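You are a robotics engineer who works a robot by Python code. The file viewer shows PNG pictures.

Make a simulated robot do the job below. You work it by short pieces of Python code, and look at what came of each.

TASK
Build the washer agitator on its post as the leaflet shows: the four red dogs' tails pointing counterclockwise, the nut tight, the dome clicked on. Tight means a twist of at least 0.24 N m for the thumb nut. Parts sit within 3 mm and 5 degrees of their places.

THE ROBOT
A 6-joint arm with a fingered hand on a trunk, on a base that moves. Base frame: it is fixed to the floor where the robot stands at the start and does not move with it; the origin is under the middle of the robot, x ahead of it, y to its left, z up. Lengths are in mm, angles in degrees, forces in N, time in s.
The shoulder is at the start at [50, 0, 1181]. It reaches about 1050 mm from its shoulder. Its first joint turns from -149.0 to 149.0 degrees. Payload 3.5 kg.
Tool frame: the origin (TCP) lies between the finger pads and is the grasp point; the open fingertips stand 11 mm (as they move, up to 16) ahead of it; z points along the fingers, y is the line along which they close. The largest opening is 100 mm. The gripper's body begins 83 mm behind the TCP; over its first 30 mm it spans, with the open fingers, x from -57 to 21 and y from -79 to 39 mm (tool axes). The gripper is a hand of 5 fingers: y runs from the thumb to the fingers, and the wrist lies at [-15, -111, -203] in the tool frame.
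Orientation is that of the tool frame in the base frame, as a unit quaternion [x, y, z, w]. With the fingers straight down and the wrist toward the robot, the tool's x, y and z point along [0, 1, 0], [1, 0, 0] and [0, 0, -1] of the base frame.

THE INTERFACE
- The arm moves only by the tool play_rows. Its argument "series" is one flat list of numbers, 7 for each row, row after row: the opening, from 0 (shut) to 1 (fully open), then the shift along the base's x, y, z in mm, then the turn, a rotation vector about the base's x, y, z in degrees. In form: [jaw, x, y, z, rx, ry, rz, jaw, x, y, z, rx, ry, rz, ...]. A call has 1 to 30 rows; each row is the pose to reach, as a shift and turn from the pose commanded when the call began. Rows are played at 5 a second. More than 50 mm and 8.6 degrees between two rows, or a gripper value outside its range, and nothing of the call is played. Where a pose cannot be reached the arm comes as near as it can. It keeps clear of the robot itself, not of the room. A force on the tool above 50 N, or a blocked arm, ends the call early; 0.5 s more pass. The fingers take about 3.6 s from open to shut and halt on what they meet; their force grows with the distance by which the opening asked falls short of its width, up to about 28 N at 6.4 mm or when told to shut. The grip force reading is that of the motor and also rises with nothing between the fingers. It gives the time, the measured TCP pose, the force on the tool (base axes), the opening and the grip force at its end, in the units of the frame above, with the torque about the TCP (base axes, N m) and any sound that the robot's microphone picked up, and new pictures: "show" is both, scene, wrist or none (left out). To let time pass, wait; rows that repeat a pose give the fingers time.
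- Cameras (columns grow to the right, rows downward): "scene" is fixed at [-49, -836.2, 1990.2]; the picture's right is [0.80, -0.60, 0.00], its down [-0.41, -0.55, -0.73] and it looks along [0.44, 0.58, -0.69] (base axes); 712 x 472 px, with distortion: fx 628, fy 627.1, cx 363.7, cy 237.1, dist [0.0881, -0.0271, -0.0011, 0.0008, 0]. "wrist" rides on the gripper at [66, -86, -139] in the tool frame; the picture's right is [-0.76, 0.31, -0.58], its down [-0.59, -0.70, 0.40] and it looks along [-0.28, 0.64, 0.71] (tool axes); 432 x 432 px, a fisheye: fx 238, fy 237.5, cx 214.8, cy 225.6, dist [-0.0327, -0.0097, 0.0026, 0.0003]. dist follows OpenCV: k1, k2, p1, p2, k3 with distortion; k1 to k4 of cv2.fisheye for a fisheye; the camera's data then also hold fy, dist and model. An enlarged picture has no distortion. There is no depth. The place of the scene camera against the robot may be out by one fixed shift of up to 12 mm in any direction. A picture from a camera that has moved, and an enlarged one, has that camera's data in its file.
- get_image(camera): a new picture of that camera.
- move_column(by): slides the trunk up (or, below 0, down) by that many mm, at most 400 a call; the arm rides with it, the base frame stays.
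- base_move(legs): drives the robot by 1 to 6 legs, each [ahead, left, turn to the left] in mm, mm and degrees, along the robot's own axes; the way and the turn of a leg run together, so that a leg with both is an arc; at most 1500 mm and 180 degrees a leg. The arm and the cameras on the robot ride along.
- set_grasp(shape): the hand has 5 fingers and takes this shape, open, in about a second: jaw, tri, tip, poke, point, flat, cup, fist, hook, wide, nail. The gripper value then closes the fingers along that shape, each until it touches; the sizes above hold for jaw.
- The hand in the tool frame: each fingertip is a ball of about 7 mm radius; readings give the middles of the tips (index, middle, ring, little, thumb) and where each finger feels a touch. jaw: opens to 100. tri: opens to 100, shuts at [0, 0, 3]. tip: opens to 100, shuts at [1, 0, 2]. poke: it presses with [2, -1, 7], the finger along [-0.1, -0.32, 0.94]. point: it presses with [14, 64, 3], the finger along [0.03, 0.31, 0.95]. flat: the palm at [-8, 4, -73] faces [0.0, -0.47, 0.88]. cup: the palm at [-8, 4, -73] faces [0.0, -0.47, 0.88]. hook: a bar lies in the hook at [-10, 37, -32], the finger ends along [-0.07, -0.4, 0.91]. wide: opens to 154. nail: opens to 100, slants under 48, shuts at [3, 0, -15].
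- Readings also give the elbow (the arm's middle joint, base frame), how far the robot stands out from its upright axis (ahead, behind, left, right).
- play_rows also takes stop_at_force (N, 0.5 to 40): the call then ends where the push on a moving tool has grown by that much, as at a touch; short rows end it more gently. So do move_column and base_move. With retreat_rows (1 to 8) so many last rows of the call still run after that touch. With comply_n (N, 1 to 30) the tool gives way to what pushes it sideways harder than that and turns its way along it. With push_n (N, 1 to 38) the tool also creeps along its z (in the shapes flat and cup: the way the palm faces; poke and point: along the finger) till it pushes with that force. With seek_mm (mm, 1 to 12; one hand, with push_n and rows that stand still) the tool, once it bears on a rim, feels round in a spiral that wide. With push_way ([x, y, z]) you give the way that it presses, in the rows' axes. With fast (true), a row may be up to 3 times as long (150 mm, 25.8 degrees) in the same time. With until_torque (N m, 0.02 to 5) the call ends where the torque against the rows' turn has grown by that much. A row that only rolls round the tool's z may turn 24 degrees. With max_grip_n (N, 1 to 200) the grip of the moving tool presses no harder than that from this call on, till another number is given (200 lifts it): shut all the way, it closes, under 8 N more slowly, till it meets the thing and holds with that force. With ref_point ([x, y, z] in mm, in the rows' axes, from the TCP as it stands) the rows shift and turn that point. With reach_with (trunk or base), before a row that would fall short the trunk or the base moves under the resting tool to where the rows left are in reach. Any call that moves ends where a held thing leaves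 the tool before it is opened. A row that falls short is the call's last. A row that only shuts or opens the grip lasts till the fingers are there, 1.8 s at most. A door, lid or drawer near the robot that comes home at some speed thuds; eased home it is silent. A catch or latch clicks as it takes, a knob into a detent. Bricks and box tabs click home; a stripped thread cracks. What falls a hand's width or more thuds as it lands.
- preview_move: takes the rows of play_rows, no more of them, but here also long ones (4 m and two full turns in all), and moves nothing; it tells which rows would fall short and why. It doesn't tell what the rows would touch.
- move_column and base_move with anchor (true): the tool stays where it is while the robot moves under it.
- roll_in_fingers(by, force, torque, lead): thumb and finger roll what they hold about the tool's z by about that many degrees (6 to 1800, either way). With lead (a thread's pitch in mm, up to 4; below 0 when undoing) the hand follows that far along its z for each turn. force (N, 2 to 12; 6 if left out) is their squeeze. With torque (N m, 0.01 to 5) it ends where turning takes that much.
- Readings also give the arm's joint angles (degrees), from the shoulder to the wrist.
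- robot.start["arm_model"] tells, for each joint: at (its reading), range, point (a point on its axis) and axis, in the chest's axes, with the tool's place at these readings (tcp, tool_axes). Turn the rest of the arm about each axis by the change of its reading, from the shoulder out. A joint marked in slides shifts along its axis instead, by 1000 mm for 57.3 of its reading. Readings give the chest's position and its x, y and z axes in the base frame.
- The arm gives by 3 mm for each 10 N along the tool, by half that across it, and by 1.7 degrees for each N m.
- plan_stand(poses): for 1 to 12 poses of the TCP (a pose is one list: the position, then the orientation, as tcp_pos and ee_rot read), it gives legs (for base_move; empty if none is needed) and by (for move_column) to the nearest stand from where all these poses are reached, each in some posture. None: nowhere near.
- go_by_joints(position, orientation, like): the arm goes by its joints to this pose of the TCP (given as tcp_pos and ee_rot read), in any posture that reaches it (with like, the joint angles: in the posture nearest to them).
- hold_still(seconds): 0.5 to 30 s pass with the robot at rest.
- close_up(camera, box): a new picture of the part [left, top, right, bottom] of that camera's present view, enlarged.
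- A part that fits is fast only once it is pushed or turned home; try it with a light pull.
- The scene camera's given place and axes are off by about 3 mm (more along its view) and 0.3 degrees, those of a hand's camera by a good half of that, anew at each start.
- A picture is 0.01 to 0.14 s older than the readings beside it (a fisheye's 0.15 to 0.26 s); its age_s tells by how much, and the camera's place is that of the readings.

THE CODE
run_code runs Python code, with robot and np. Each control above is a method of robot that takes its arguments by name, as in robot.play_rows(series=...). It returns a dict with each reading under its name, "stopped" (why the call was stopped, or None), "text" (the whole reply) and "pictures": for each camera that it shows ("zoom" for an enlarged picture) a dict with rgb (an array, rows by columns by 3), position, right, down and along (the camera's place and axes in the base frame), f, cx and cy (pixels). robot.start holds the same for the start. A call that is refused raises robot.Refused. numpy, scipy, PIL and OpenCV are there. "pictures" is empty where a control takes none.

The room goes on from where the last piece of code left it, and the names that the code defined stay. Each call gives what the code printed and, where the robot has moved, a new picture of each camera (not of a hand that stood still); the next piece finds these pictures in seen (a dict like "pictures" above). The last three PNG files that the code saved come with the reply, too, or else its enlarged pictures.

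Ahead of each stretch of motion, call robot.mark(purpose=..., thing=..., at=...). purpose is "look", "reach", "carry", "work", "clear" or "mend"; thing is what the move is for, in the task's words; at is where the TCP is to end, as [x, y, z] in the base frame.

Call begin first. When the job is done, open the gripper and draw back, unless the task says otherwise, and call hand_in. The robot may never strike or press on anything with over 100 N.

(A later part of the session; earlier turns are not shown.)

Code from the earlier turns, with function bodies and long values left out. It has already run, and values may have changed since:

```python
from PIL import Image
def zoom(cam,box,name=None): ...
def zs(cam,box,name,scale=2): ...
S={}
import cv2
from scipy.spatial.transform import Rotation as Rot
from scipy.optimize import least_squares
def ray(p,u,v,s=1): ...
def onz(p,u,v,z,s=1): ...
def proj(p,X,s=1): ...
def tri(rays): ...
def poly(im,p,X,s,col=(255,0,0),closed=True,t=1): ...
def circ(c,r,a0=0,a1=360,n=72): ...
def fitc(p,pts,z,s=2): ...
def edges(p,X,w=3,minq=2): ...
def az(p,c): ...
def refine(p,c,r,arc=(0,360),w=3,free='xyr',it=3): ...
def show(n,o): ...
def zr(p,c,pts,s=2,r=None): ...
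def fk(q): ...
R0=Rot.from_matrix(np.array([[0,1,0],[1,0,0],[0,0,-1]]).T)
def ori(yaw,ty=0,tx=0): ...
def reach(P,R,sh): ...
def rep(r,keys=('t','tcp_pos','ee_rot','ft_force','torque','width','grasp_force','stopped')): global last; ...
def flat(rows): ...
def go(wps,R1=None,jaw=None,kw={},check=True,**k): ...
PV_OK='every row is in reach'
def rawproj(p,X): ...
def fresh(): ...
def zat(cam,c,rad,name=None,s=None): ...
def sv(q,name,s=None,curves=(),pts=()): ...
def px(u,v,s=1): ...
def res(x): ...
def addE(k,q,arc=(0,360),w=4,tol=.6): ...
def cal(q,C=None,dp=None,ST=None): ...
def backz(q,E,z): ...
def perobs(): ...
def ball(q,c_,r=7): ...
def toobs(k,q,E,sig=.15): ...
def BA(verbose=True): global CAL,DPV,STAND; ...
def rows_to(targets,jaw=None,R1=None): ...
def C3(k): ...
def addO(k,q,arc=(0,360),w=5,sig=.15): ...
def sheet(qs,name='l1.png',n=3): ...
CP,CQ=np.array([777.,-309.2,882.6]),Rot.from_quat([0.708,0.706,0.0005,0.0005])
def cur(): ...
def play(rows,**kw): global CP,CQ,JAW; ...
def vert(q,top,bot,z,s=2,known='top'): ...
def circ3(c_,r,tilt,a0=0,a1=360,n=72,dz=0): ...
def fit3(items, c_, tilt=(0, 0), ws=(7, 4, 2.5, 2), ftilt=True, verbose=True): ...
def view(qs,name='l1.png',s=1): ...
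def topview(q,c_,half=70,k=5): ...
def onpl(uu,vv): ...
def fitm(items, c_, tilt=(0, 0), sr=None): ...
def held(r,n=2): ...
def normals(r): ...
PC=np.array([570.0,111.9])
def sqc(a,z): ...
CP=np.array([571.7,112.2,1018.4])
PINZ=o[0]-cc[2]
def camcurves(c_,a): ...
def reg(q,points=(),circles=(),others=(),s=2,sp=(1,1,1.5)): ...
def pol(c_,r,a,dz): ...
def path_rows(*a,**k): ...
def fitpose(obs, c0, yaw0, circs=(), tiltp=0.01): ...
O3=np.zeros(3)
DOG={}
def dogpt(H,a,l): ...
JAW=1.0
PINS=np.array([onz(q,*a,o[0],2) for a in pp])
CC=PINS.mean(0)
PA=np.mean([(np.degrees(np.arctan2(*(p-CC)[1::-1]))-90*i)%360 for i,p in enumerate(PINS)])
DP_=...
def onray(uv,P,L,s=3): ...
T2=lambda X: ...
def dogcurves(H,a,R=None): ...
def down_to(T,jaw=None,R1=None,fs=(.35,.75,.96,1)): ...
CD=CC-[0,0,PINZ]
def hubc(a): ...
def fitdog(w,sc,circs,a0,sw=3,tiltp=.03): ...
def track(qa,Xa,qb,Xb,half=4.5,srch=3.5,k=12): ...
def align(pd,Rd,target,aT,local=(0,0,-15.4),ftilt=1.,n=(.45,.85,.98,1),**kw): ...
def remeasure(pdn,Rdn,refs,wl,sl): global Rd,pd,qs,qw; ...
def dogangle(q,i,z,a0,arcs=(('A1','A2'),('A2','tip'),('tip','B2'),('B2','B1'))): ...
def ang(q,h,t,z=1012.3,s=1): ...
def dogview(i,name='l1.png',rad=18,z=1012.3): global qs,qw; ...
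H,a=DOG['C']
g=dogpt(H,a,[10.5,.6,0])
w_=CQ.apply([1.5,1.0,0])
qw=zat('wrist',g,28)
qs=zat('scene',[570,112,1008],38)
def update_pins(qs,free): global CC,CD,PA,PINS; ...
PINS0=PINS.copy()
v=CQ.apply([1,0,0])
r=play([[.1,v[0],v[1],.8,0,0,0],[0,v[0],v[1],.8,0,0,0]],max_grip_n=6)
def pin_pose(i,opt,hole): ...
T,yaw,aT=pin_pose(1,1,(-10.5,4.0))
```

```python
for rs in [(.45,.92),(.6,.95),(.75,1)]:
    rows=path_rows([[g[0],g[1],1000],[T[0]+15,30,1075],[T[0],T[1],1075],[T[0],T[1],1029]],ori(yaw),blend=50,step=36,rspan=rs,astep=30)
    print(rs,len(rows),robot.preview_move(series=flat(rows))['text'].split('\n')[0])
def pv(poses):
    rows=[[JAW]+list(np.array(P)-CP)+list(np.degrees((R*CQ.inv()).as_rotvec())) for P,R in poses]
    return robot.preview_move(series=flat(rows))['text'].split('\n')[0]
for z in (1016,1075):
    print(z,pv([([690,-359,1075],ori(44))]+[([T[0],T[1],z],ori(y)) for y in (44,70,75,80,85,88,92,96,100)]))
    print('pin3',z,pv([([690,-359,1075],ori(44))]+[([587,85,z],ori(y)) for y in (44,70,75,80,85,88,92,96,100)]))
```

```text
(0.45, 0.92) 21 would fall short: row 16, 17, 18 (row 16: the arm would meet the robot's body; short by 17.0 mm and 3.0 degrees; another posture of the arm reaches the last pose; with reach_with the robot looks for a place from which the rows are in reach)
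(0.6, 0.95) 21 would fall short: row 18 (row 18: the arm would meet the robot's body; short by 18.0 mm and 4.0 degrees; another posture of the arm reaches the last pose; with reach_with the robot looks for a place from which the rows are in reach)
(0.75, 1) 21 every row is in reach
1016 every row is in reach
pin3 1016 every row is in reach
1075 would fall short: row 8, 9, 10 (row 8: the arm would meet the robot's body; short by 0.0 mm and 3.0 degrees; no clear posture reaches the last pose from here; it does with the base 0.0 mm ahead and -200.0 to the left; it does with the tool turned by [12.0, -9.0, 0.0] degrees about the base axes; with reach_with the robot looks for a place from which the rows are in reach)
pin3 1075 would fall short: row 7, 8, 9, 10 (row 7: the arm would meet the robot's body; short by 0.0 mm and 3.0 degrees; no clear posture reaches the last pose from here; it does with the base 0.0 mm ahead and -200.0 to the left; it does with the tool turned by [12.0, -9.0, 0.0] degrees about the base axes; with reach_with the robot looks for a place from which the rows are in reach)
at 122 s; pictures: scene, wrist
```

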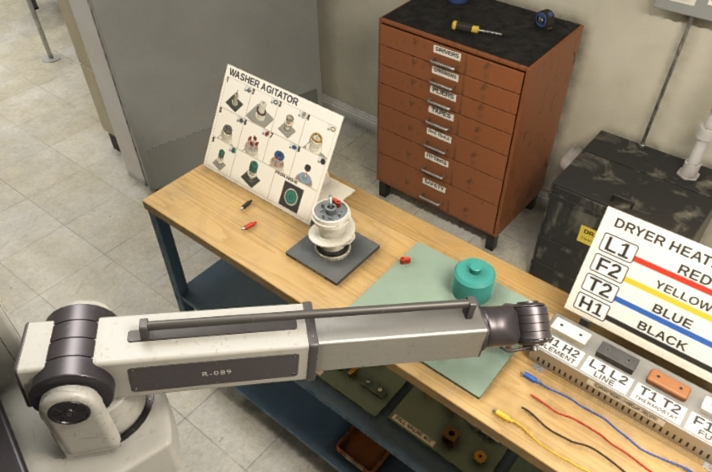

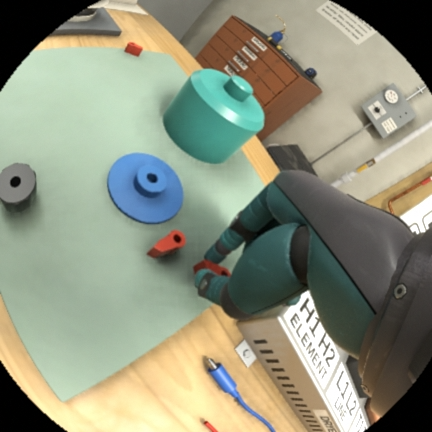

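```python
def go2(wps,yaws,jaw=None,jspan=(0,.8),step=36,blend=50,ty=0):
    y0=(CQ*R0.inv()).as_euler('zyx',degrees=True)[0]; pts=np.array([CP]+[np.array(w,float) for w in wps]); sk=np.r_[0,np.cumsum(np.linalg.norm(np.diff(pts,axis=0),axis=1))]
    E0=(CQ*ori(y0,ty).inv()).as_rotvec()
    while True:
        rows=np.array(path_rows(wps,None,jaw,step=step,blend=blend,jspan=jspan)); X=rows[:,1:4]+CP; ss=[]
        for x in X:
            c_=[(np.linalg.norm(a_+np.clip((x-a_)@(b_-a_)/((b_-a_)@(b_-a_)),0,1)*(b_-a_)-x),s0+np.clip((x-a_)@(b_-a_)/np.linalg.norm(b_-a_),0,np.linalg.norm(b_-a_))) for a_,b_,s0 in zip(pts,pts[1:],sk)]; ss.append(min(c_)[1])
        Rs=[Rot.from_rotvec(E0*max(0,1-s_/sk[-1]/.8))*ori(np.interp(s_,sk,[y0]+list(yaws)),ty) for s_ in ss]
        if max(np.degrees((b_*a_.inv()).magnitude()) for a_,b_ in zip([CQ]+Rs,Rs))<8.3: break
        step*=.92
    rows[:,4:]=[np.degrees((R*CQ.inv()).as_rotvec()) for R in Rs]; rows=rows.tolist(); assert len(rows)<=30,len(rows)
    t=robot.preview_move(series=flat(rows))['text']
    if PV_OK not in t: print(t); raise Exception('preview')
    return play(rows)
r=go2([[g[0],g[1],1000],[T[0]+15,30,1078],[T[0],T[1],1078],[T[0],T[1],1050],[T[0],T[1],1029]],[45,68,83,yaw,yaw])
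fresh(); qw=zat('wrist',(CP+2*CC)/3,42,'l1.png',2); qs=zat('scene',(CP+CC)/2,32,'l2.png',1)
print(CP,qw['position']-CQ.apply([66,-86,-139]))
```

```text
Traceback (most recent call last):
  File "code88", line 15, in <module>
    r=go2([[g[0],g[1],1000],[T[0]+15,30,1078],[T[0],T[1],1078],[T[0],T[1],1050],[T[0],T[1],1029]],[45,68,83,yaw,yaw])
  File "code88", line 11, in go2
    rows[:,4:]=[np.degrees((R*CQ.inv()).as_rotvec()) for R in Rs]; rows=rows.tolist(); assert len(rows)<=30,len(rows)
                                                                                              ^^^^^^^^^^^^^
AssertionError: 32
at 122 s; pictures: none, as the robot has not moved
```

```python
def go2(wps,yaws,jaw=None,jspan=(0,.8),step=36,blend=50,ty=0):
    y0=(CQ*R0.inv()).as_euler('zyx',degrees=True)[0]; pts=np.array([CP]+[np.array(w,float) for w in wps]); sk=np.r_[0,np.cumsum(np.linalg.norm(np.diff(pts,axis=0),axis=1))]
    E0=(CQ*ori(y0,ty).inv()).as_rotvec()
    rows=np.array(path_rows(wps,None,jaw,step=step,blend=blend,jspan=jspan)); X=rows[:,1:4]+CP; ss=[]
    for x in X:
        c_=[(np.linalg.norm(a_+np.clip((x-a_)@(b_-a_)/((b_-a_)@(b_-a_)),0,1)*(b_-a_)-x),s0+np.clip((x-a_)@(b_-a_)/np.linalg.norm(b_-a_),0,np.linalg.norm(b_-a_))) for a_,b_,s0 in zip(pts,pts[1:],sk)]; ss.append(min(c_)[1])
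    rows[:,4:]=[np.degrees((Rot.from_rotvec(E0*max(0,1-s_/sk[-1]/.8))*ori(np.interp(s_,sk,[y0]+list(yaws)),ty)*CQ.inv()).as_rotvec()) for s_ in ss]
    out=[]; prev=np.r_[JAW,np.zeros(6)]
    for r_ in rows:
        n=int(np.ceil(max(1e-6,np.linalg.norm(r_[4:]-prev[4:]))/8.2)); out+=[list(prev+(r_-prev)*(k+1)/n) for k in range(n)]; prev=r_
    assert len(out)<=30,len(out)
    t=robot.preview_move(series=flat(out))['text']
    if PV_OK not in t: print(t); raise Exception('preview')
    return play(out)
r=go2([[g[0],g[1],1000],[T[0]+15,30,1078],[T[0],T[1],1078],[T[0],T[1],1050],[T[0],T[1],1029]],[45,68,83,yaw,yaw])
fresh(); qw=zat('wrist',(CP+2*CC)/3,42,'l1.png',2); qs=zat('scene',(CP+CC)/2,32,'l2.png',1)
print(CP,qw['position']-CQ.apply([66,-86,-139]))
```

```text
t: 128.3; tcp_pos: [552.3, 133.8, 1029.4]; ee_rot: [-0.019, 1.0, -0.002, 0.001]; ft_force: [0.0, 0.2, -0.3]; torque: [0.0, 0.0, -0.03]; width: 2.8; grasp_force: 5.4; fingertips: [[0.7, 9.9, 3.0], [-8.0, -14.9, -48.6], [-22.8, -19.8, -54.9], [-32.3, -17.0, -63.4], [0.7, -8.6, 2.7]]; touch: [[1.2, 5.6, 3.1], -, -, -, [-0.2, -2.6, 2.4]]
[ 552.88  133.45 1029.1 ] [ 552.89  134.24 1029.55]
at 128 s; pictures: scene, wrist, l1.png, l2.png
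```

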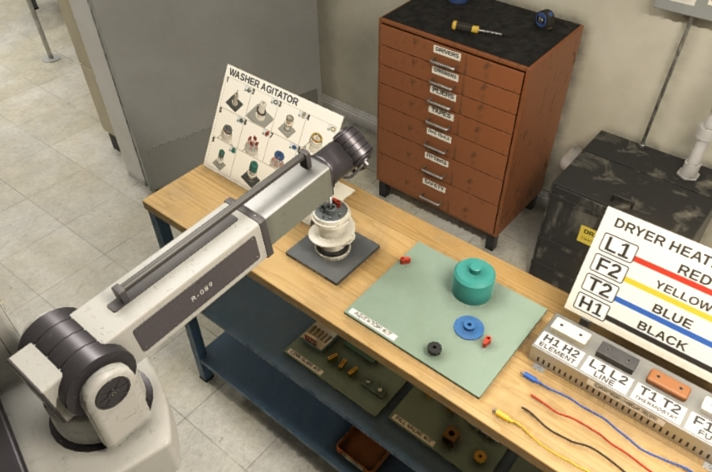

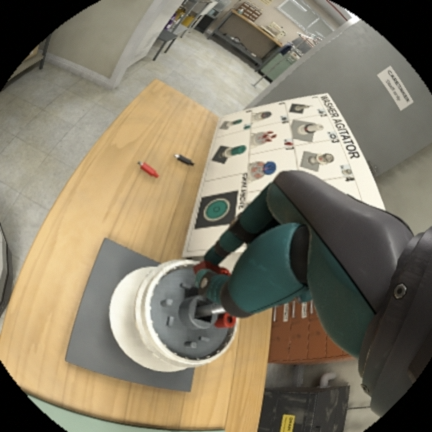

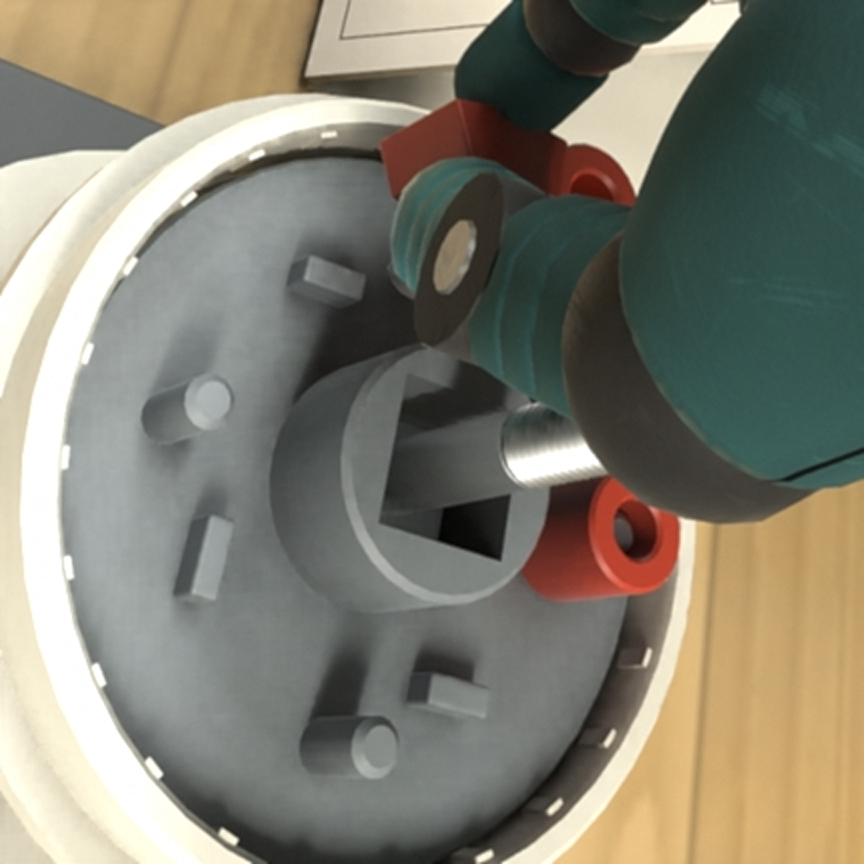

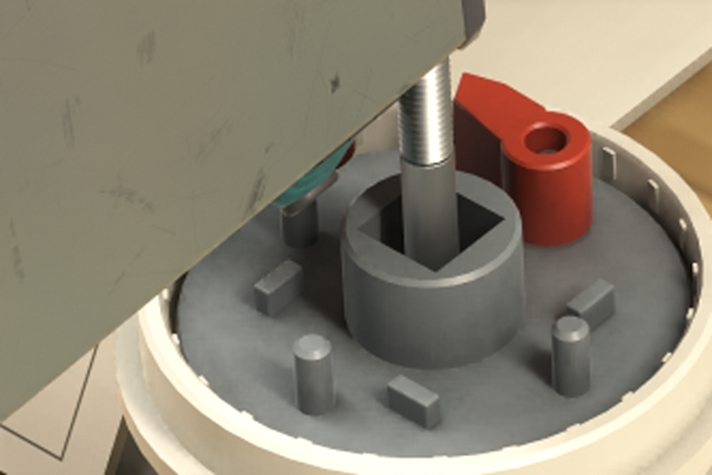

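```python
qz=zat('wrist',CP+CQ.apply([-2,3,4]),20,'l1.png',2); qs=zat('scene',PINS[1]+[0,0,4],12,'l2.png',1)
tcp=reg(qw,[(PINS[2],(212,401)),(PINS[3],(380,747)),(hubc(135),(407,373)),(hubc(225),(379,522)),(hubc(315),(501,561))],others=[qz])
```

```text
reg shift [ 1.37  0.32 -1.11] tcp [ 554.26  134.56 1028.44] rms 0.05 max 0.1
at 128 s; pictures: l1.png, l2.png
```

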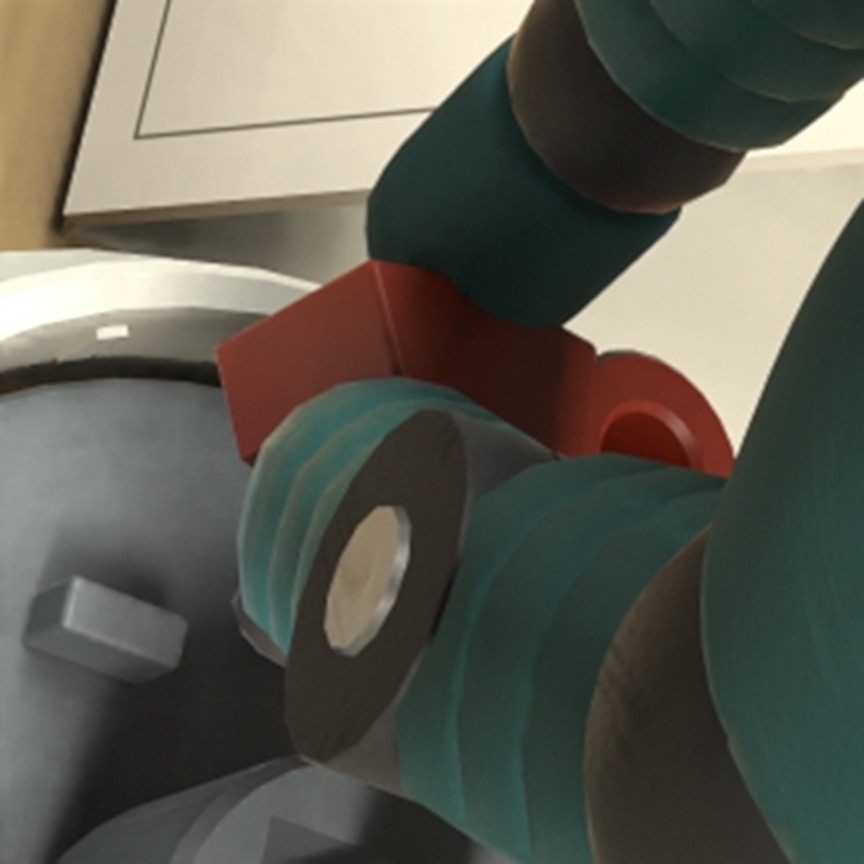

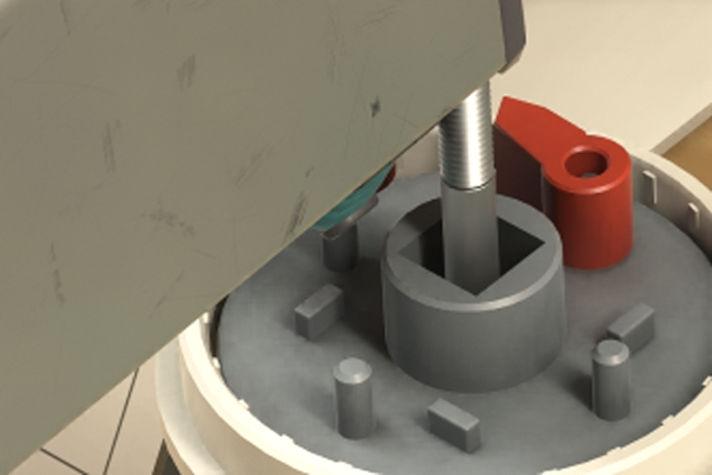

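```python
def fitpose(obs,c0,yaw0,circs=(),tiltp=0.01,zp=None):
    qs_={id(o[0]):cal(o[0]) for o in list(obs)+list(circs)}
    def RR(x): return Rot.from_rotvec(np.radians([x[3],x[4],0]))*Rot.from_euler('z',x[5],degrees=True)
    def res(x):
        R=RR(x); out=[x[3:5]*tiltp]+([[((x[:3]+R.apply([10,0,0]))[2]-zp)*.3]] if zp else [])
        for q,s,L,uv in obs:
            o_,d=ray(qs_[id(q)],*uv,s); out.append(np.cross(x[:3]+R.apply(L)-o_,d))
        for q,s,r,dz,pts in circs:
            q=qs_[id(q)]; ql=dict(q,position=R.inv().apply(q['position']-x[:3]),**{k:R.inv().apply(q[k]) for k in('right','down','along')})
            out.append(np.linalg.norm(backz(ql,(np.array(pts,float)+.5)/s-.5,dz)[:,:2],axis=1)-r)
        return np.concatenate(out)
    o=least_squares(res,np.r_[c0,0,0,yaw0]); print('pos',o.x[:3],'tilt',o.x[3:5],'yaw',o.x[5].round(2),'rms',o.fun.std().round(2),'max',abs(o.fun).max().round(2)); return o.x[:3],RR(o.x)
obs=[(qz,2,DP_[k],uv) for k,uv in {'tip':(374,261),'B2':(401,373),'tipb':(215,350),'B2b':(241,459),'A1':(597,353)}.items()]
cs=[(qz,2,3.4,0,[(600,445),(612,412),(640,402),(675,415),(698,450)]),(qz,2,6.6,0,[(630,351),(680,372),(720,422),(733,455)])]
c0=CP+CQ.apply([-10.5,4,-1])
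pd,Rd=fitpose(obs,c0,aT,cs,.02,tcp[2]+.9); print(pd+Rd.apply([0,0,-15.4])-PINS[1])
pd,Rd=fitpose(obs,c0,aT,cs+[(qs,1,6.7,-15.4,[(396,170),(391,183),(380,192)])],.02,tcp[2]+.9); print(pd+Rd.apply([0,0,-15.4])-PINS[1],aT)
```

```text
pos [ 566.04  139.49 1029.46] tilt [-3.73  0.53] yaw 181.52 rms 0.16 max 0.5
[2.47 0.8  5.37]
pos [ 567.8   141.78 1025.94] tilt [-5.53 -0.3 ] yaw 180.27 rms 0.39 max 1.07
[4.45 2.61 1.88] 182.5718410220131
at 128 s; pictures: none, as the robot has not moved
```

```python
pd,Rd=fitpose(obs,c0,aT,cs,.02,tcp[2]+.9)
qz['cv']=dogcurves(pd,0,Rd); qs['cv']=[pd+Rd.apply(circ([0,0,-15.4],6.7)),circ(PINS[1]-[0,0,PINZ],2.7)]
a_=sv(cal(qz),None,2,qz.pop('cv'))[200:620,180:780]; b_=sv(cal(qs),None,3,qs.pop('cv'))[400:820,750:1350]; Image.fromarray(np.hstack([a_,b_])).save('l1.png')
```

```text
pos [ 566.04  139.49 1029.46] tilt [-3.73  0.53] yaw 181.52 rms 0.16 max 0.5
at 128 s; pictures: l1.png
```

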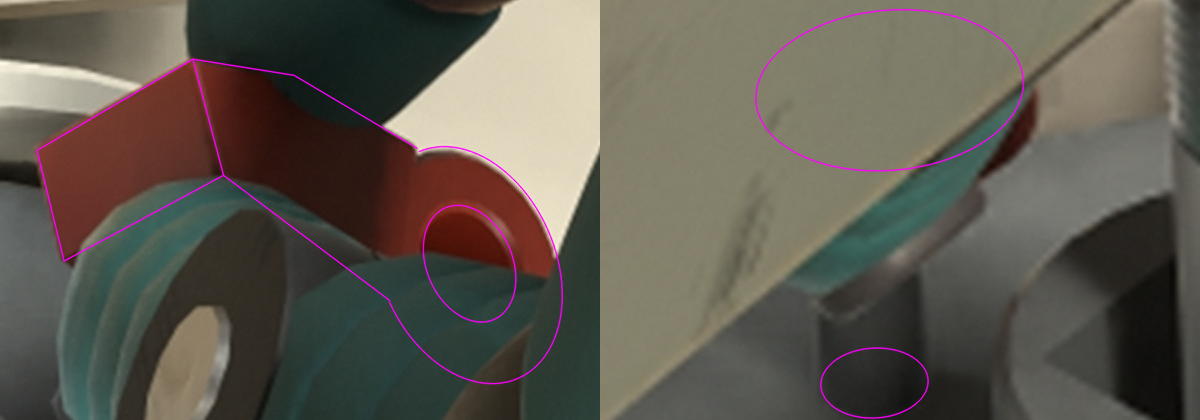

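```python
def inhand():
    global HP,HR
    q=cal(qw); M=np.stack([q['right'],q['down'],q['along']],1); HP=M.T@(pd-q['position']); HR=Rot.from_matrix(M.T)*Rd
def remeasure(i,refs):
    global qw,qs,pd,Rd
    fresh(); q2=zat('wrist',(CP+2*CC)/3,42); qs=zat('scene',PINS[i]+[0,0,5],25); pts=[]
    for X in refs:
        uv,sc,_=track(qw,X,q2,X,half=3.5)
        if sc>.85: pts.append((X,uv))
    print('refs',len(pts)); qz=zat('wrist',CP+CQ.apply([0,0,4]),24); reg(q2,pts,others=[qz]); qw=q2
    q=cal(qw); M=np.stack([q['right'],q['down'],q['along']],1); pd=q['position']+M@HP; Rd=Rot.from_matrix(M)*HR
    print('bottom-pin',pd+Rd.apply([0,0,-15.4])-PINS[i],'yaw,tilts',Rd.as_euler('zyx',degrees=True))
    qz['cv']=dogcurves(pd,0,Rd); qs['cv']=[pd+Rd.apply(circ([0,0,-15.4],6.7)),pd+Rd.apply(circ(O3,3.3))]; view([qz,qs])
    return pd+Rd.apply([0,0,-15.4])-PINS[i]
inhand()
align(pd,Rd,PINS[1]+[.4,.4,2.8],aT,ftilt=.8,n=(.5,.9,.99,1))
refs=[PINS[2],PINS[3],hubc(135),hubc(225),hubc(315)]
e=remeasure(1,refs)
```

```text
shift [-2.08 -1.41 -2.95] turn [ 2.99 -0.4   1.05]
t: 129.3; tcp_pos: [549.3, 130.5, 1027.0]; ee_rot: [-0.025, 0.999, 0.024, 0.007]; ft_force: [-0.5, -0.1, -0.1]; torque: [0.02, -0.03, 0.01]; width: 8.1; grasp_force: 6.2; fingertips: [[1.3, 10.3, 2.4], [-8.0, -14.9, -48.6], [-22.8, -19.8, -54.9], [-32.3, -17.0, -63.4], [-0.4, -8.2, 2.7]]; touch: [[1.1, 6.2, 3.2], -, -, -, [-0.1, -1.7, 2.8]]
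refs 5
reg shift [ 3.44 -1.45 -0.91] tcp [ 551.58  131.89 1027.1 ] rms 0.11 max 0.23
bottom-pin [-0.12 -1.2   4.2 ] yaw,tilts [-177.54    0.04   -0.86]
at 129 s; pictures: scene, wrist, l1.png
```

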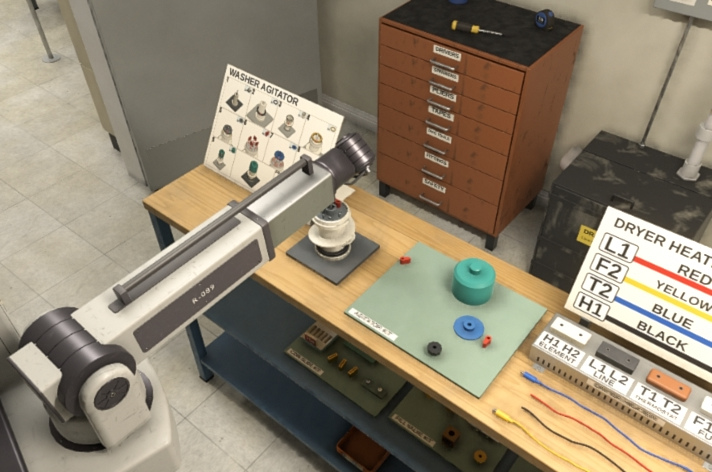

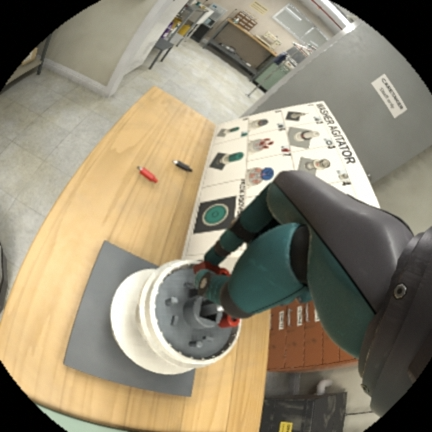

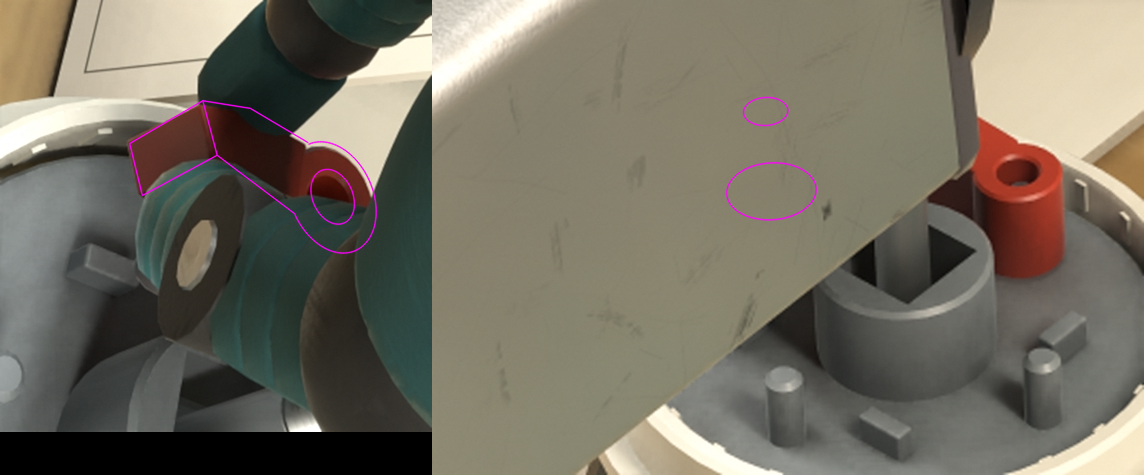

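```python
def insert(i,e,refs,depth=8.3):
    r=play([[JAW,-e[0]*.9,-e[1]*.9,-(e[2]-1.6)*f,0,0,0] for f in (.6,.95,1)])
    e=remeasure(i,refs)
    if np.linalg.norm(e[:2])<1.1:
        D=e[2]+depth
        r=play([[JAW,-e[0]*.8,-e[1]*.8,-D*f,0,0,0] for f in (.05,.17,.32,.55,.78,.96,1)],stop_at_force=2.5)
        e=remeasure(i,refs)
    return e
e=insert(1,e,refs)
```

```text
t: 130.2; tcp_pos: [550.6, 134.0, 1023.4]; ee_rot: [-0.024, 0.999, 0.024, 0.006]; ft_force: [0.3, 0.8, 0.5]; torque: [0.0, -0.01, 0.0]; width: 8.1; grasp_force: 6.2; fingertips: [[1.3, 10.3, 2.4], [-8.0, -14.9, -48.6], [-22.8, -19.8, -54.9], [-32.3, -17.0, -63.4], [-0.4, -8.2, 2.7]]; touch: [[1.0, 5.7, 2.8], -, -, -, [0.3, -1.8, 2.7]]
refs 5
reg shift [ 1.07 -0.45 -1.06] tcp [ 550.99  133.45 1023.34] rms 0.06 max 0.17
bottom-pin [-0.04  0.61  0.96] yaw,tilts [-177.79   -0.12   -0.69]
t: 132.0; tcp_pos: [550.4, 132.5, 1014.1]; ee_rot: [-0.024, 0.999, 0.024, 0.006]; ft_force: [-0.3, 0.4, -0.5]; torque: [-0.04, -0.03, 0.02]; width: 6.2; grasp_force: 6.3; fingertips: [[1.3, 10.3, 2.4], [-8.0, -14.9, -48.6], [-22.8, -19.8, -54.9], [-32.3, -17.0, -63.4], [-0.4, -8.2, 2.7]]; touch: [[1.0, 6.3, 3.2], -, -, -, [0.7, -2.2, 3.0]]
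refs 4
reg shift [ 2.02 -1.51 -0.73] tcp [ 552.08  132.58 1014.55] rms 0.07 max 0.18
bottom-pin [ 0.47 -0.18 -8.05] yaw,tilts [-177.77    0.04   -0.71]
at 132 s; pictures: scene, wrist, l1.png
```

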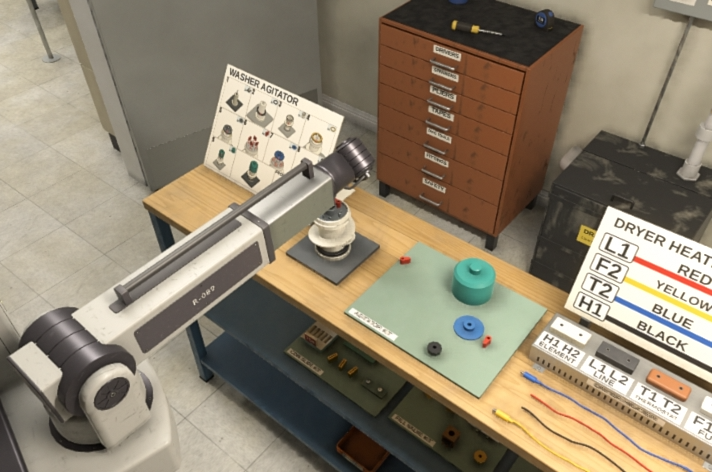

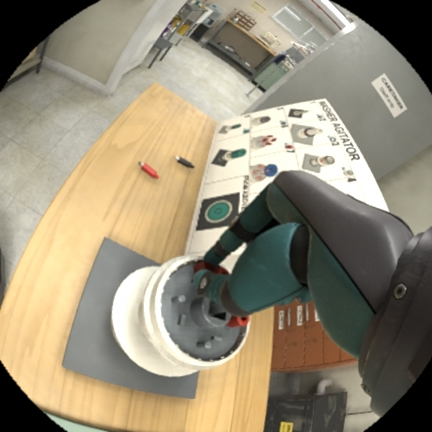

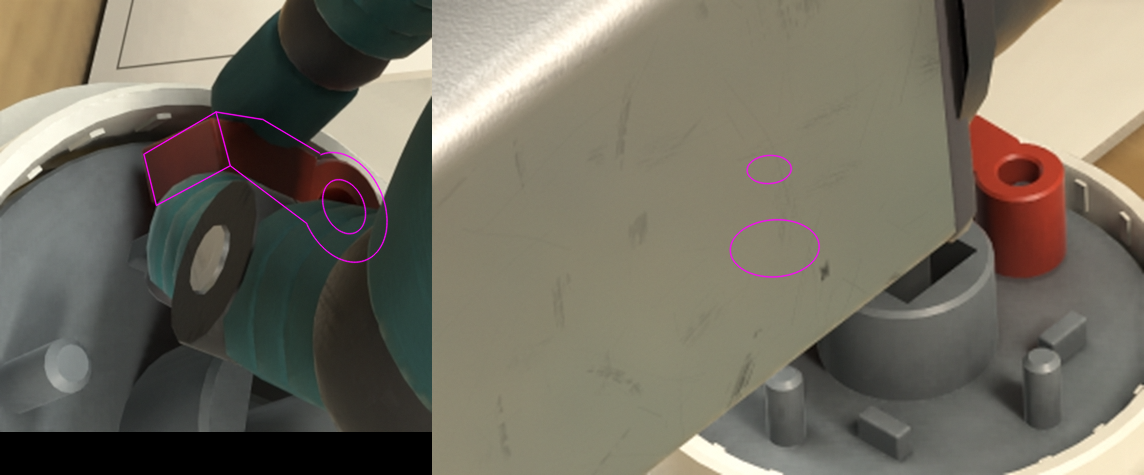

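```python
robot.mark(purpose='clear',thing='red dog 2',at=[551,133,1070])
r=play([[.12,0,0,0,0,0,0]])
def dogview(i,refs=(),name='l1.png',rad=18,z=1012.1,cams=('wrist','scene')):
    a=PA+90*i+78.5; pe=np.r_[PINS[i][:2],z]; m=dogpt(pe,a,[7,0,0]); fresh(); ims=[]
    for c in cams:
        q=zat(c,m,24)
        if c=='wrist' and refs:
            q2=zat('wrist',(CP+2*CC)/3,42); t=[(X,)+track(qw,X,q2,X,half=3.5) for X in refs]; reg(q2,[(x[0],x[1]) for x in t if x[2]>.85],others=[q])
        im=topview(cal(q),m,rad,14).copy()
        for X in dogcurves(pe,a)[:3]: cv2.polylines(im,[np.round(np.c_[(m[1]-X[:,1]+rad)*14,(m[0]-X[:,0]+rad)*14]).astype(np.int32)],False,(255,0,255),1,cv2.LINE_AA)
        ims.append(im)
    Image.fromarray(np.hstack(ims)).save(name)
dogview(1,refs,cams=('wrist',))
```

```text
t: 133.1; tcp_pos: [550.1, 132.7, 1014.2]; ee_rot: [-0.024, 0.999, 0.024, 0.006]; ft_force: [-1.6, 0.6, 0.5]; mean force: [-0.32, 0.18, -0.09]; torque: [-0.02, 0.03, -0.01]; width: 15.8; grasp_force: 0.1; fingertips: [[0.0, 16.3, 4.8], [-8.6, -13.9, -35.6], [-24.5, -16.7, -44.6], [-33.0, -17.3, -51.6], [2.2, -11.9, 2.7]]; touch: [-, -, -, -, [-6.3, -16.9, 1.0]]
reg shift [ 0.36 -2.51  1.47] tcp [ 550.22  131.7  1016.94] rms 0.53 max 1.57
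at 133 s; pictures: scene, wrist, l1.png
```

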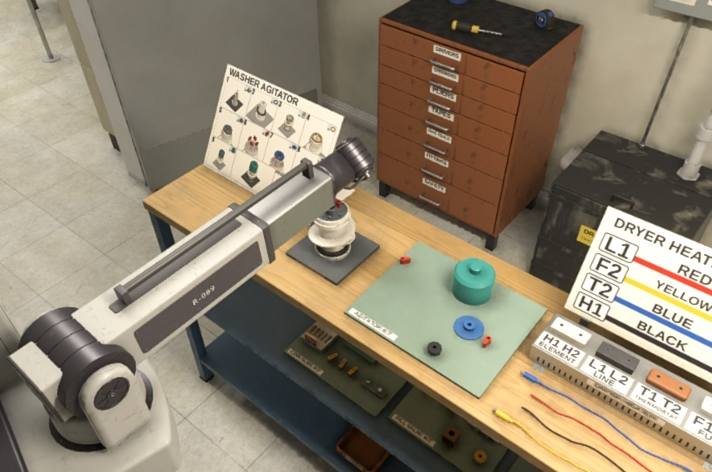

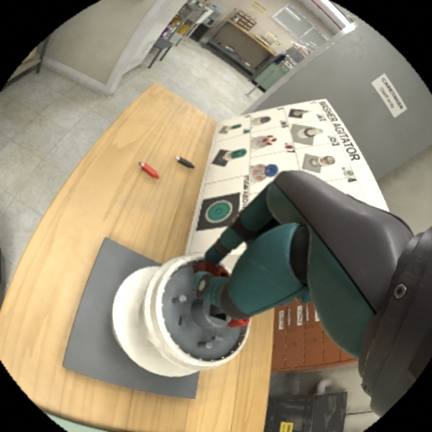

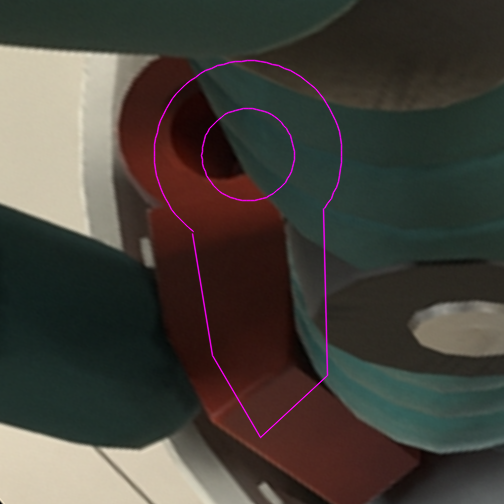

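```python
w_=CQ.apply([1.5,0.5,0])
r=play([[JAW,w_[0]*f,w_[1]*f,z,0,0,0] for f,z in ((.2,3),(.6,9),(1,15),(1,16))])
dogview(1,[PINS[2],PINS[3],hubc(225),hubc(315)],cams=('wrist',))
```

```text
t: 134.4; tcp_pos: [548.7, 132.0, 1031.5]; ee_rot: [-0.024, 0.999, 0.024, 0.006]; ft_force: [-0.3, -0.2, -0.6]; torque: [0.02, 0.03, -0.03]; width: 11.4; grasp_force: 0.0; fingertips: [[0.8, 12.9, 3.0], [-8.1, -10.7, -32.2], [-24.4, -17.1, -40.7], [-33.4, -15.9, -49.2], [0.2, -13.9, 2.6]]
reg shift [ 0.69 -0.56 -1.12] tcp [ 549.43  132.98 1030.44] rms 0.06 max 0.12
at 134 s; pictures: scene, wrist, l1.png
```

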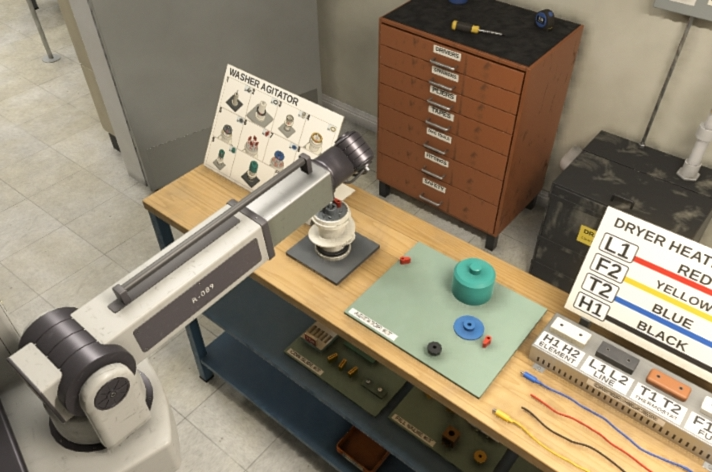

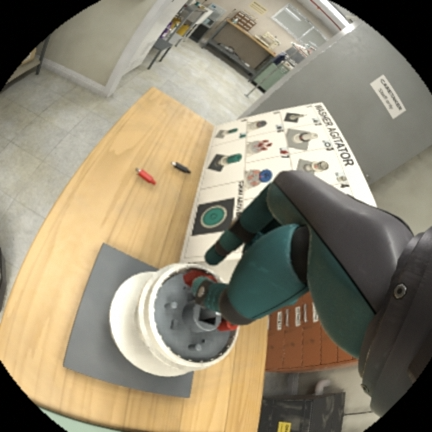

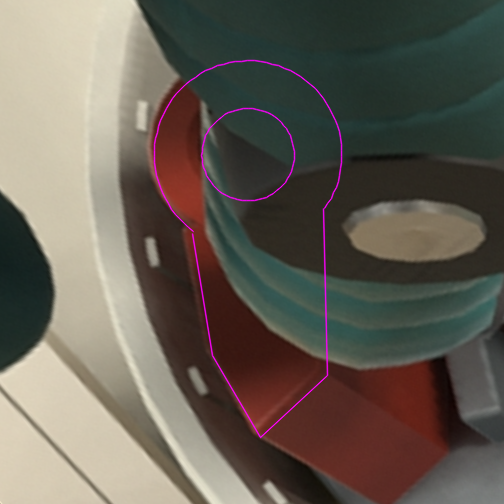

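```python
def pv(poses):
    # yaw keyframes, split so that turns stay unambiguous
    rows=[[JAW]+list(np.array(P)-CP)+list(np.degrees((R*CQ.inv()).as_rotvec())) for P,R in poses]
    for i in range(1,len(rows)):
        v,p=np.array(rows[i][4:]),np.array(rows[i-1][4:]); n=np.linalg.norm(v); alt=v*(n-360)/max(n,1e-6)
        if np.linalg.norm(alt-p)<np.linalg.norm(v-p): rows[i][4:]=list(alt)
    return robot.preview_move(series=flat(rows))['text'].split('\n')[0][:200]
up=([549,133,1060],ori(80))
print('D opt1',pv([up,([680,-30,1000],ori(0)),([688,-38,950],ori(-70)),([688,-38,950],ori(-125)),([688,-38,886],ori(-125)),([688,-38,980],ori(-110)),([587,89,1075],ori(-80)),([587,89,1055],ori(-88)),([587,89,1014],ori(-88))]))
print('D opt2',pv([up,([688,-38,980],ori(54,6)),([688,-38,886],ori(54,6)),([587,85,1075],ori(70,6)),([587,85,1050],ori(85,6)),([587,85,1040],ori(92.6,6)),([587,85,1030],ori(92.6,6)),([587,85,1014],ori(92.6,6))]))
print('B opt2',pv([up,([640,-200,1050],ori(0,8)),([660,-332,980],ori(-80,8)),([660,-332,886],ori(-80,8)),([543,94,1075],ori(2.6,8)),([543,94,1014],ori(2.6,8))]))
```

```text
D opt1 every row is in reach
D opt2 would fall short: row 5, 6, 7, 8 (row 5: the arm would meet the robot's body; short by 8.0 mm and 5.0 degrees; no clear posture reaches the last pose from here; it does with the base 0.0 mm ahead and 
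B opt2 every row is in reach
at 134 s; pictures: scene, wrist
```

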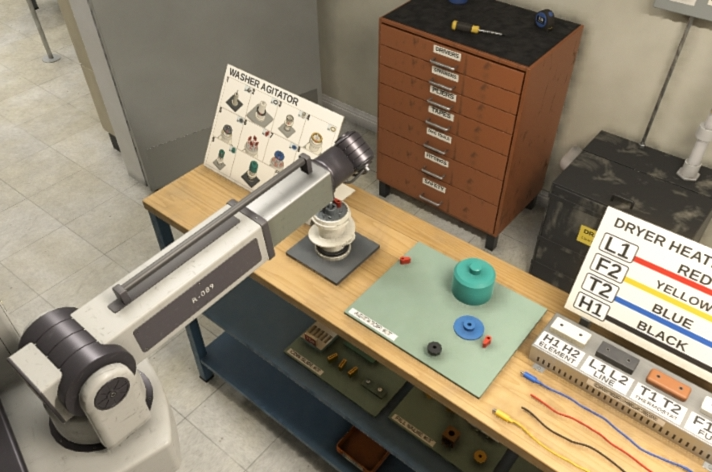

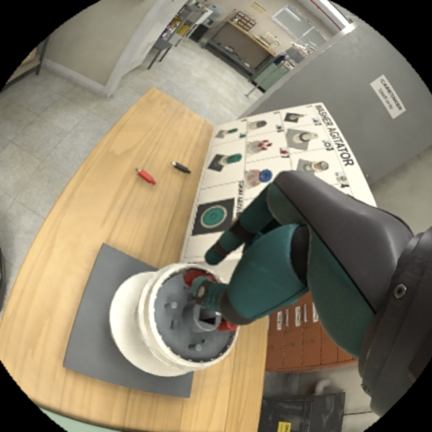

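```python
H,a=DOG['B']; a=a%360; g=dogpt(H,a,[11.8,-.6,0]); yawB=a+90-360+1
robot.mark(purpose='reach',thing='red dog 3',at=[g[0],g[1],886.3])
r=go2([[CP[0]-1,CP[1]+1,1052],[CP[0]-1,CP[1]+1,1078],[610,-120,1050],[g[0],g[1],965],[g[0],g[1],902]],[90,74,5,yawB,yawB],jaw=.15,jspan=(.3,.6),step=44,ty=8)
fresh(); qw=zat('wrist',g,28); qs=zat('scene',[570,112,1008],38); update_pins(qs,[2,3])
qw['cv']=dogcurves(H,a); qs['cv']=sum([dogcurves(np.r_[PINS[i][:2],1012.1],PA+78.5+90*i)[:3] for i in (0,1)],[])+[circ(p,2) for p in PINS[2:]]; view([qw,qs]); print(CP,qw['position']-CQ.apply([66,-86,-139]))
```

```text
Traceback (most recent call last):
  File "code98", line 3, in <module>
    r=go2([[CP[0]-1,CP[1]+1,1052],[CP[0]-1,CP[1]+1,1078],[610,-120,1050],[g[0],g[1],965],[g[0],g[1],902]],[90,74,5,yawB,yawB],jaw=.15,jspan=(.3,.6),step=44,ty=8)
  File "code89", line 11, in go2
    assert len(out)<=30,len(out)
           ^^^^^^^^^^^^
AssertionError: 31
at 134 s; pictures: none, as the robot has not moved
```

```python
r=go2([[CP[0]-1,CP[1]+1,1052],[CP[0]-1,CP[1]+1,1078],[610,-120,1050],[g[0],g[1],965],[g[0],g[1],902]],[89,76,-6,yawB+3,yawB],jaw=.15,jspan=(.3,.6),step=25.5,ty=8)
fresh(); qw=zat('wrist',g,28); qs=zat('scene',[570,112,1008],38); update_pins(qs,[2,3])
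qw['cv']=dogcurves(H,a); qs['cv']=sum([dogcurves(np.r_[PINS[i][:2],1012.1],PA+78.5+90*i)[:3] for i in (0,1)],[])+[circ(p,2) for p in PINS[2:]]; view([qw,qs]); print(CP,qw['position']-CQ.apply([66,-86,-139]))
```

```text
t: 140.0; tcp_pos: [660.8, -331.2, 900.2]; ee_rot: [0.993, 0.099, 0.07, -0.007]; ft_force: [0.4, -0.4, 0.2]; torque: [0.05, -0.01, 0.02]; width: 14.1; grasp_force: 0.1; fingertips: [[0.6, 15.2, 3.0], [-8.1, -10.7, -32.2], [-24.4, -17.1, -40.7], [-33.4, -15.9, -49.2], [0.0, -14.7, 3.0]]
cam [ 570.68  111.7  1008.73] 14.17 res 0.2
[ 660.2  -331.5   901.55] [ 660.05 -330.74  901.75]
at 140 s; pictures: scene, wrist, l1.png
```

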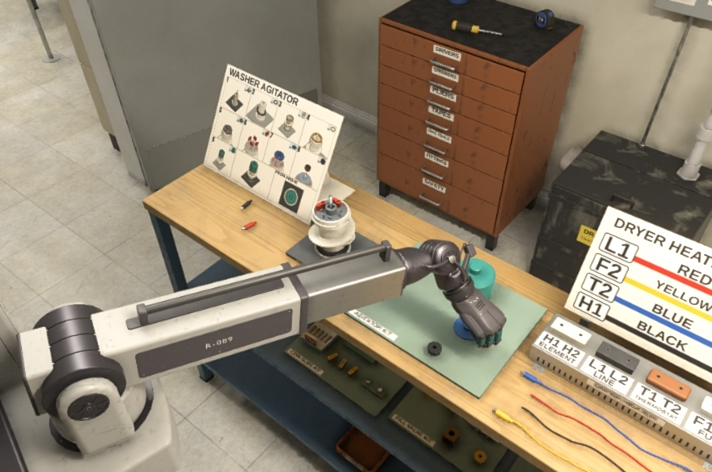

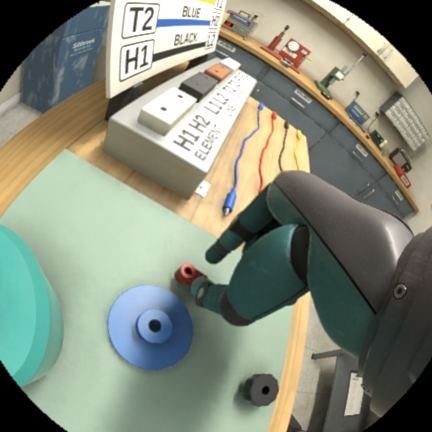

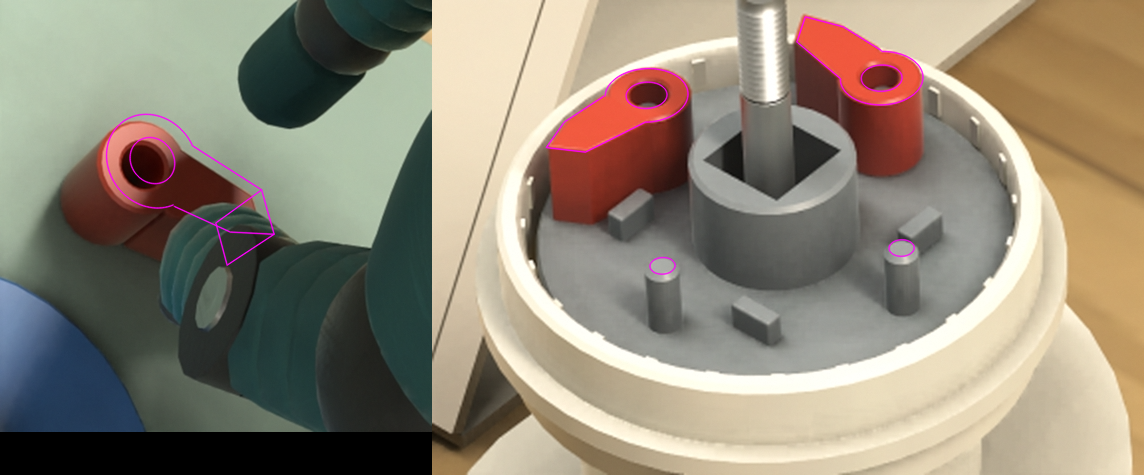

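```python
r=down_to([g[0]-.3,g[1],886.2])
fresh(); qw=zat('wrist',g,28); qw['cv']=dogcurves(H,a); view([qw]); print(CP,qw['position']-CQ.apply([66,-86,-139]))
```

```text
t: 140.9; tcp_pos: [660.0, -333.2, 886.7]; ee_rot: [0.993, 0.099, 0.069, -0.006]; ft_force: [-0.1, 0.7, 0.4]; torque: [0.0, 0.0, 0.0]; width: 14.1; grasp_force: 0.0; fingertips: [[0.6, 15.2, 3.0], [-8.1, -10.7, -32.2], [-24.4, -17.1, -40.7], [-33.4, -15.9, -49.2], [0.0, -14.7, 3.0]]
[ 659.77 -332.    886.33] [ 658.83 -331.55  887.21]
at 141 s; pictures: scene, wrist, l1.png
```

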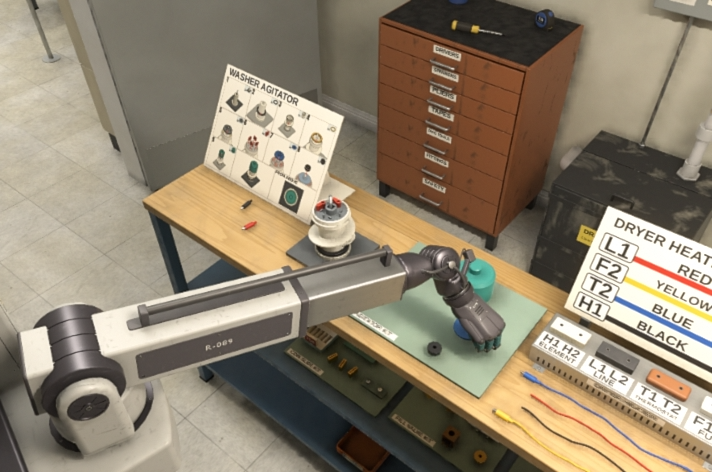

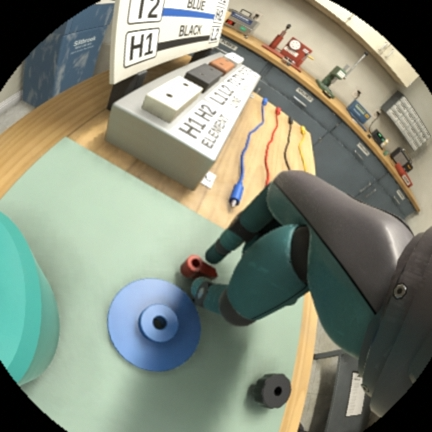

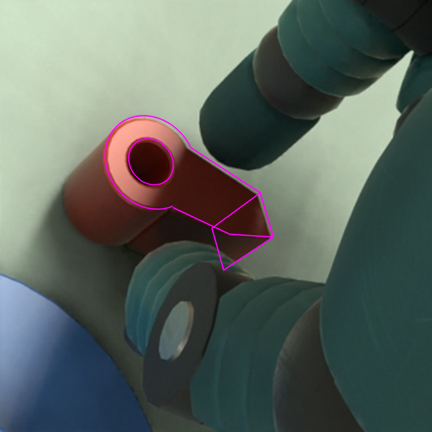

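```python
r=play([[0,.4,0,0,0,0,0]],max_grip_n=6)
T,yaw,aT=pin_pose(2,2,(12.2,1.3))
if held(r):
    robot.mark(purpose='carry',thing='red dog 3',at=[T[0],T[1],1015])
    r=go2([[g[0],g[1],985],[T[0]+10,10,1062],[T[0],T[1],1058],[T[0],T[1],1028]],[yawB+5,yaw-4,yaw,yaw],ty=8)
    fresh(); qw=zat('wrist',(CP+2*CC)/3,42,'l1.png',2); qs=zat('scene',(CP+CC)/2,32,'l2.png',2)
    print(CP,qw['position']-CQ.apply([66,-86,-139]))
```

```text
t: 143.0; tcp_pos: [659.5, -332.8, 886.4]; ee_rot: [0.993, 0.098, 0.07, -0.006]; ft_force: [0.8, 0.0, 0.8]; torque: [0.0, -0.01, -0.01]; width: 6.9; grasp_force: 6.3; fingertips: [[0.7, 10.6, 2.9], [-7.8, -16.4, -47.1], [-23.1, -21.3, -52.6], [-31.9, -16.1, -62.6], [0.6, -8.7, 2.3]]; touch: [[0.7, 5.8, 3.4], -, -, -, [0.8, -2.4, 1.7]]
Traceback (most recent call last):
  File "code101", line 5, in <module>
    r=go2([[g[0],g[1],985],[T[0]+10,10,1062],[T[0],T[1],1058],[T[0],T[1],1028]],[yawB+5,yaw-4,yaw,yaw],ty=8)
  File "code89", line 11, in go2
    assert len(out)<=30,len(out)
           ^^^^^^^^^^^^
AssertionError: 96
at 143 s; pictures: scene, wrist
```

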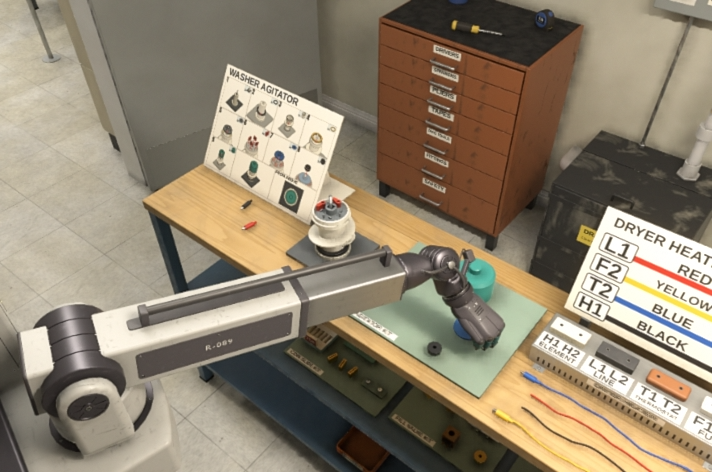

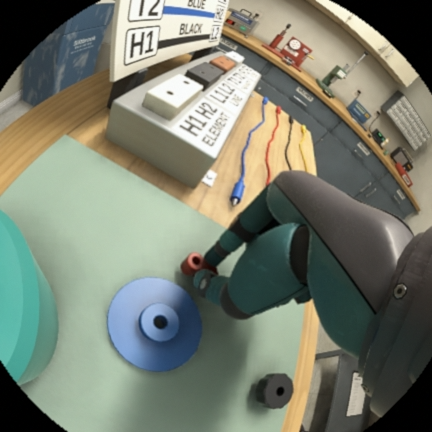

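```python
yaw=(yaw+180)%360-180+1
r=go2([[g[0],g[1],985],[T[0]+10,10,1062],[T[0],T[1],1058],[T[0],T[1],1028]],[yawB+5,yaw-4,yaw,yaw],ty=8)
fresh(); qw=zat('wrist',(CP+2*CC)/3,42,'l1.png',2); qs=zat('scene',(CP+CC)/2,32,'l2.png',2)
print(CP,qw['position']-CQ.apply([66,-86,-139]))
```

```text
t: 147.4; tcp_pos: [545.3, 93.9, 1028.0]; ee_rot: [0.682, 0.728, 0.047, -0.049]; ft_force: [-0.5, -1.2, -0.5]; torque: [0.05, 0.0, -0.02]; width: 6.8; grasp_force: 6.7; fingertips: [[0.7, 10.6, 2.9], [-8.0, -16.1, -49.2], [-22.9, -19.8, -53.8], [-32.6, -16.9, -63.3], [-0.5, -8.1, 2.6]]; touch: [[0.9, 6.1, 2.9], -, -, -, [0.1, -2.8, 3.6]]
[ 544.16   93.11 1028.  ] [ 543.75   93.87 1029.74]
at 147 s; pictures: scene, wrist, l1.png, l2.png
```

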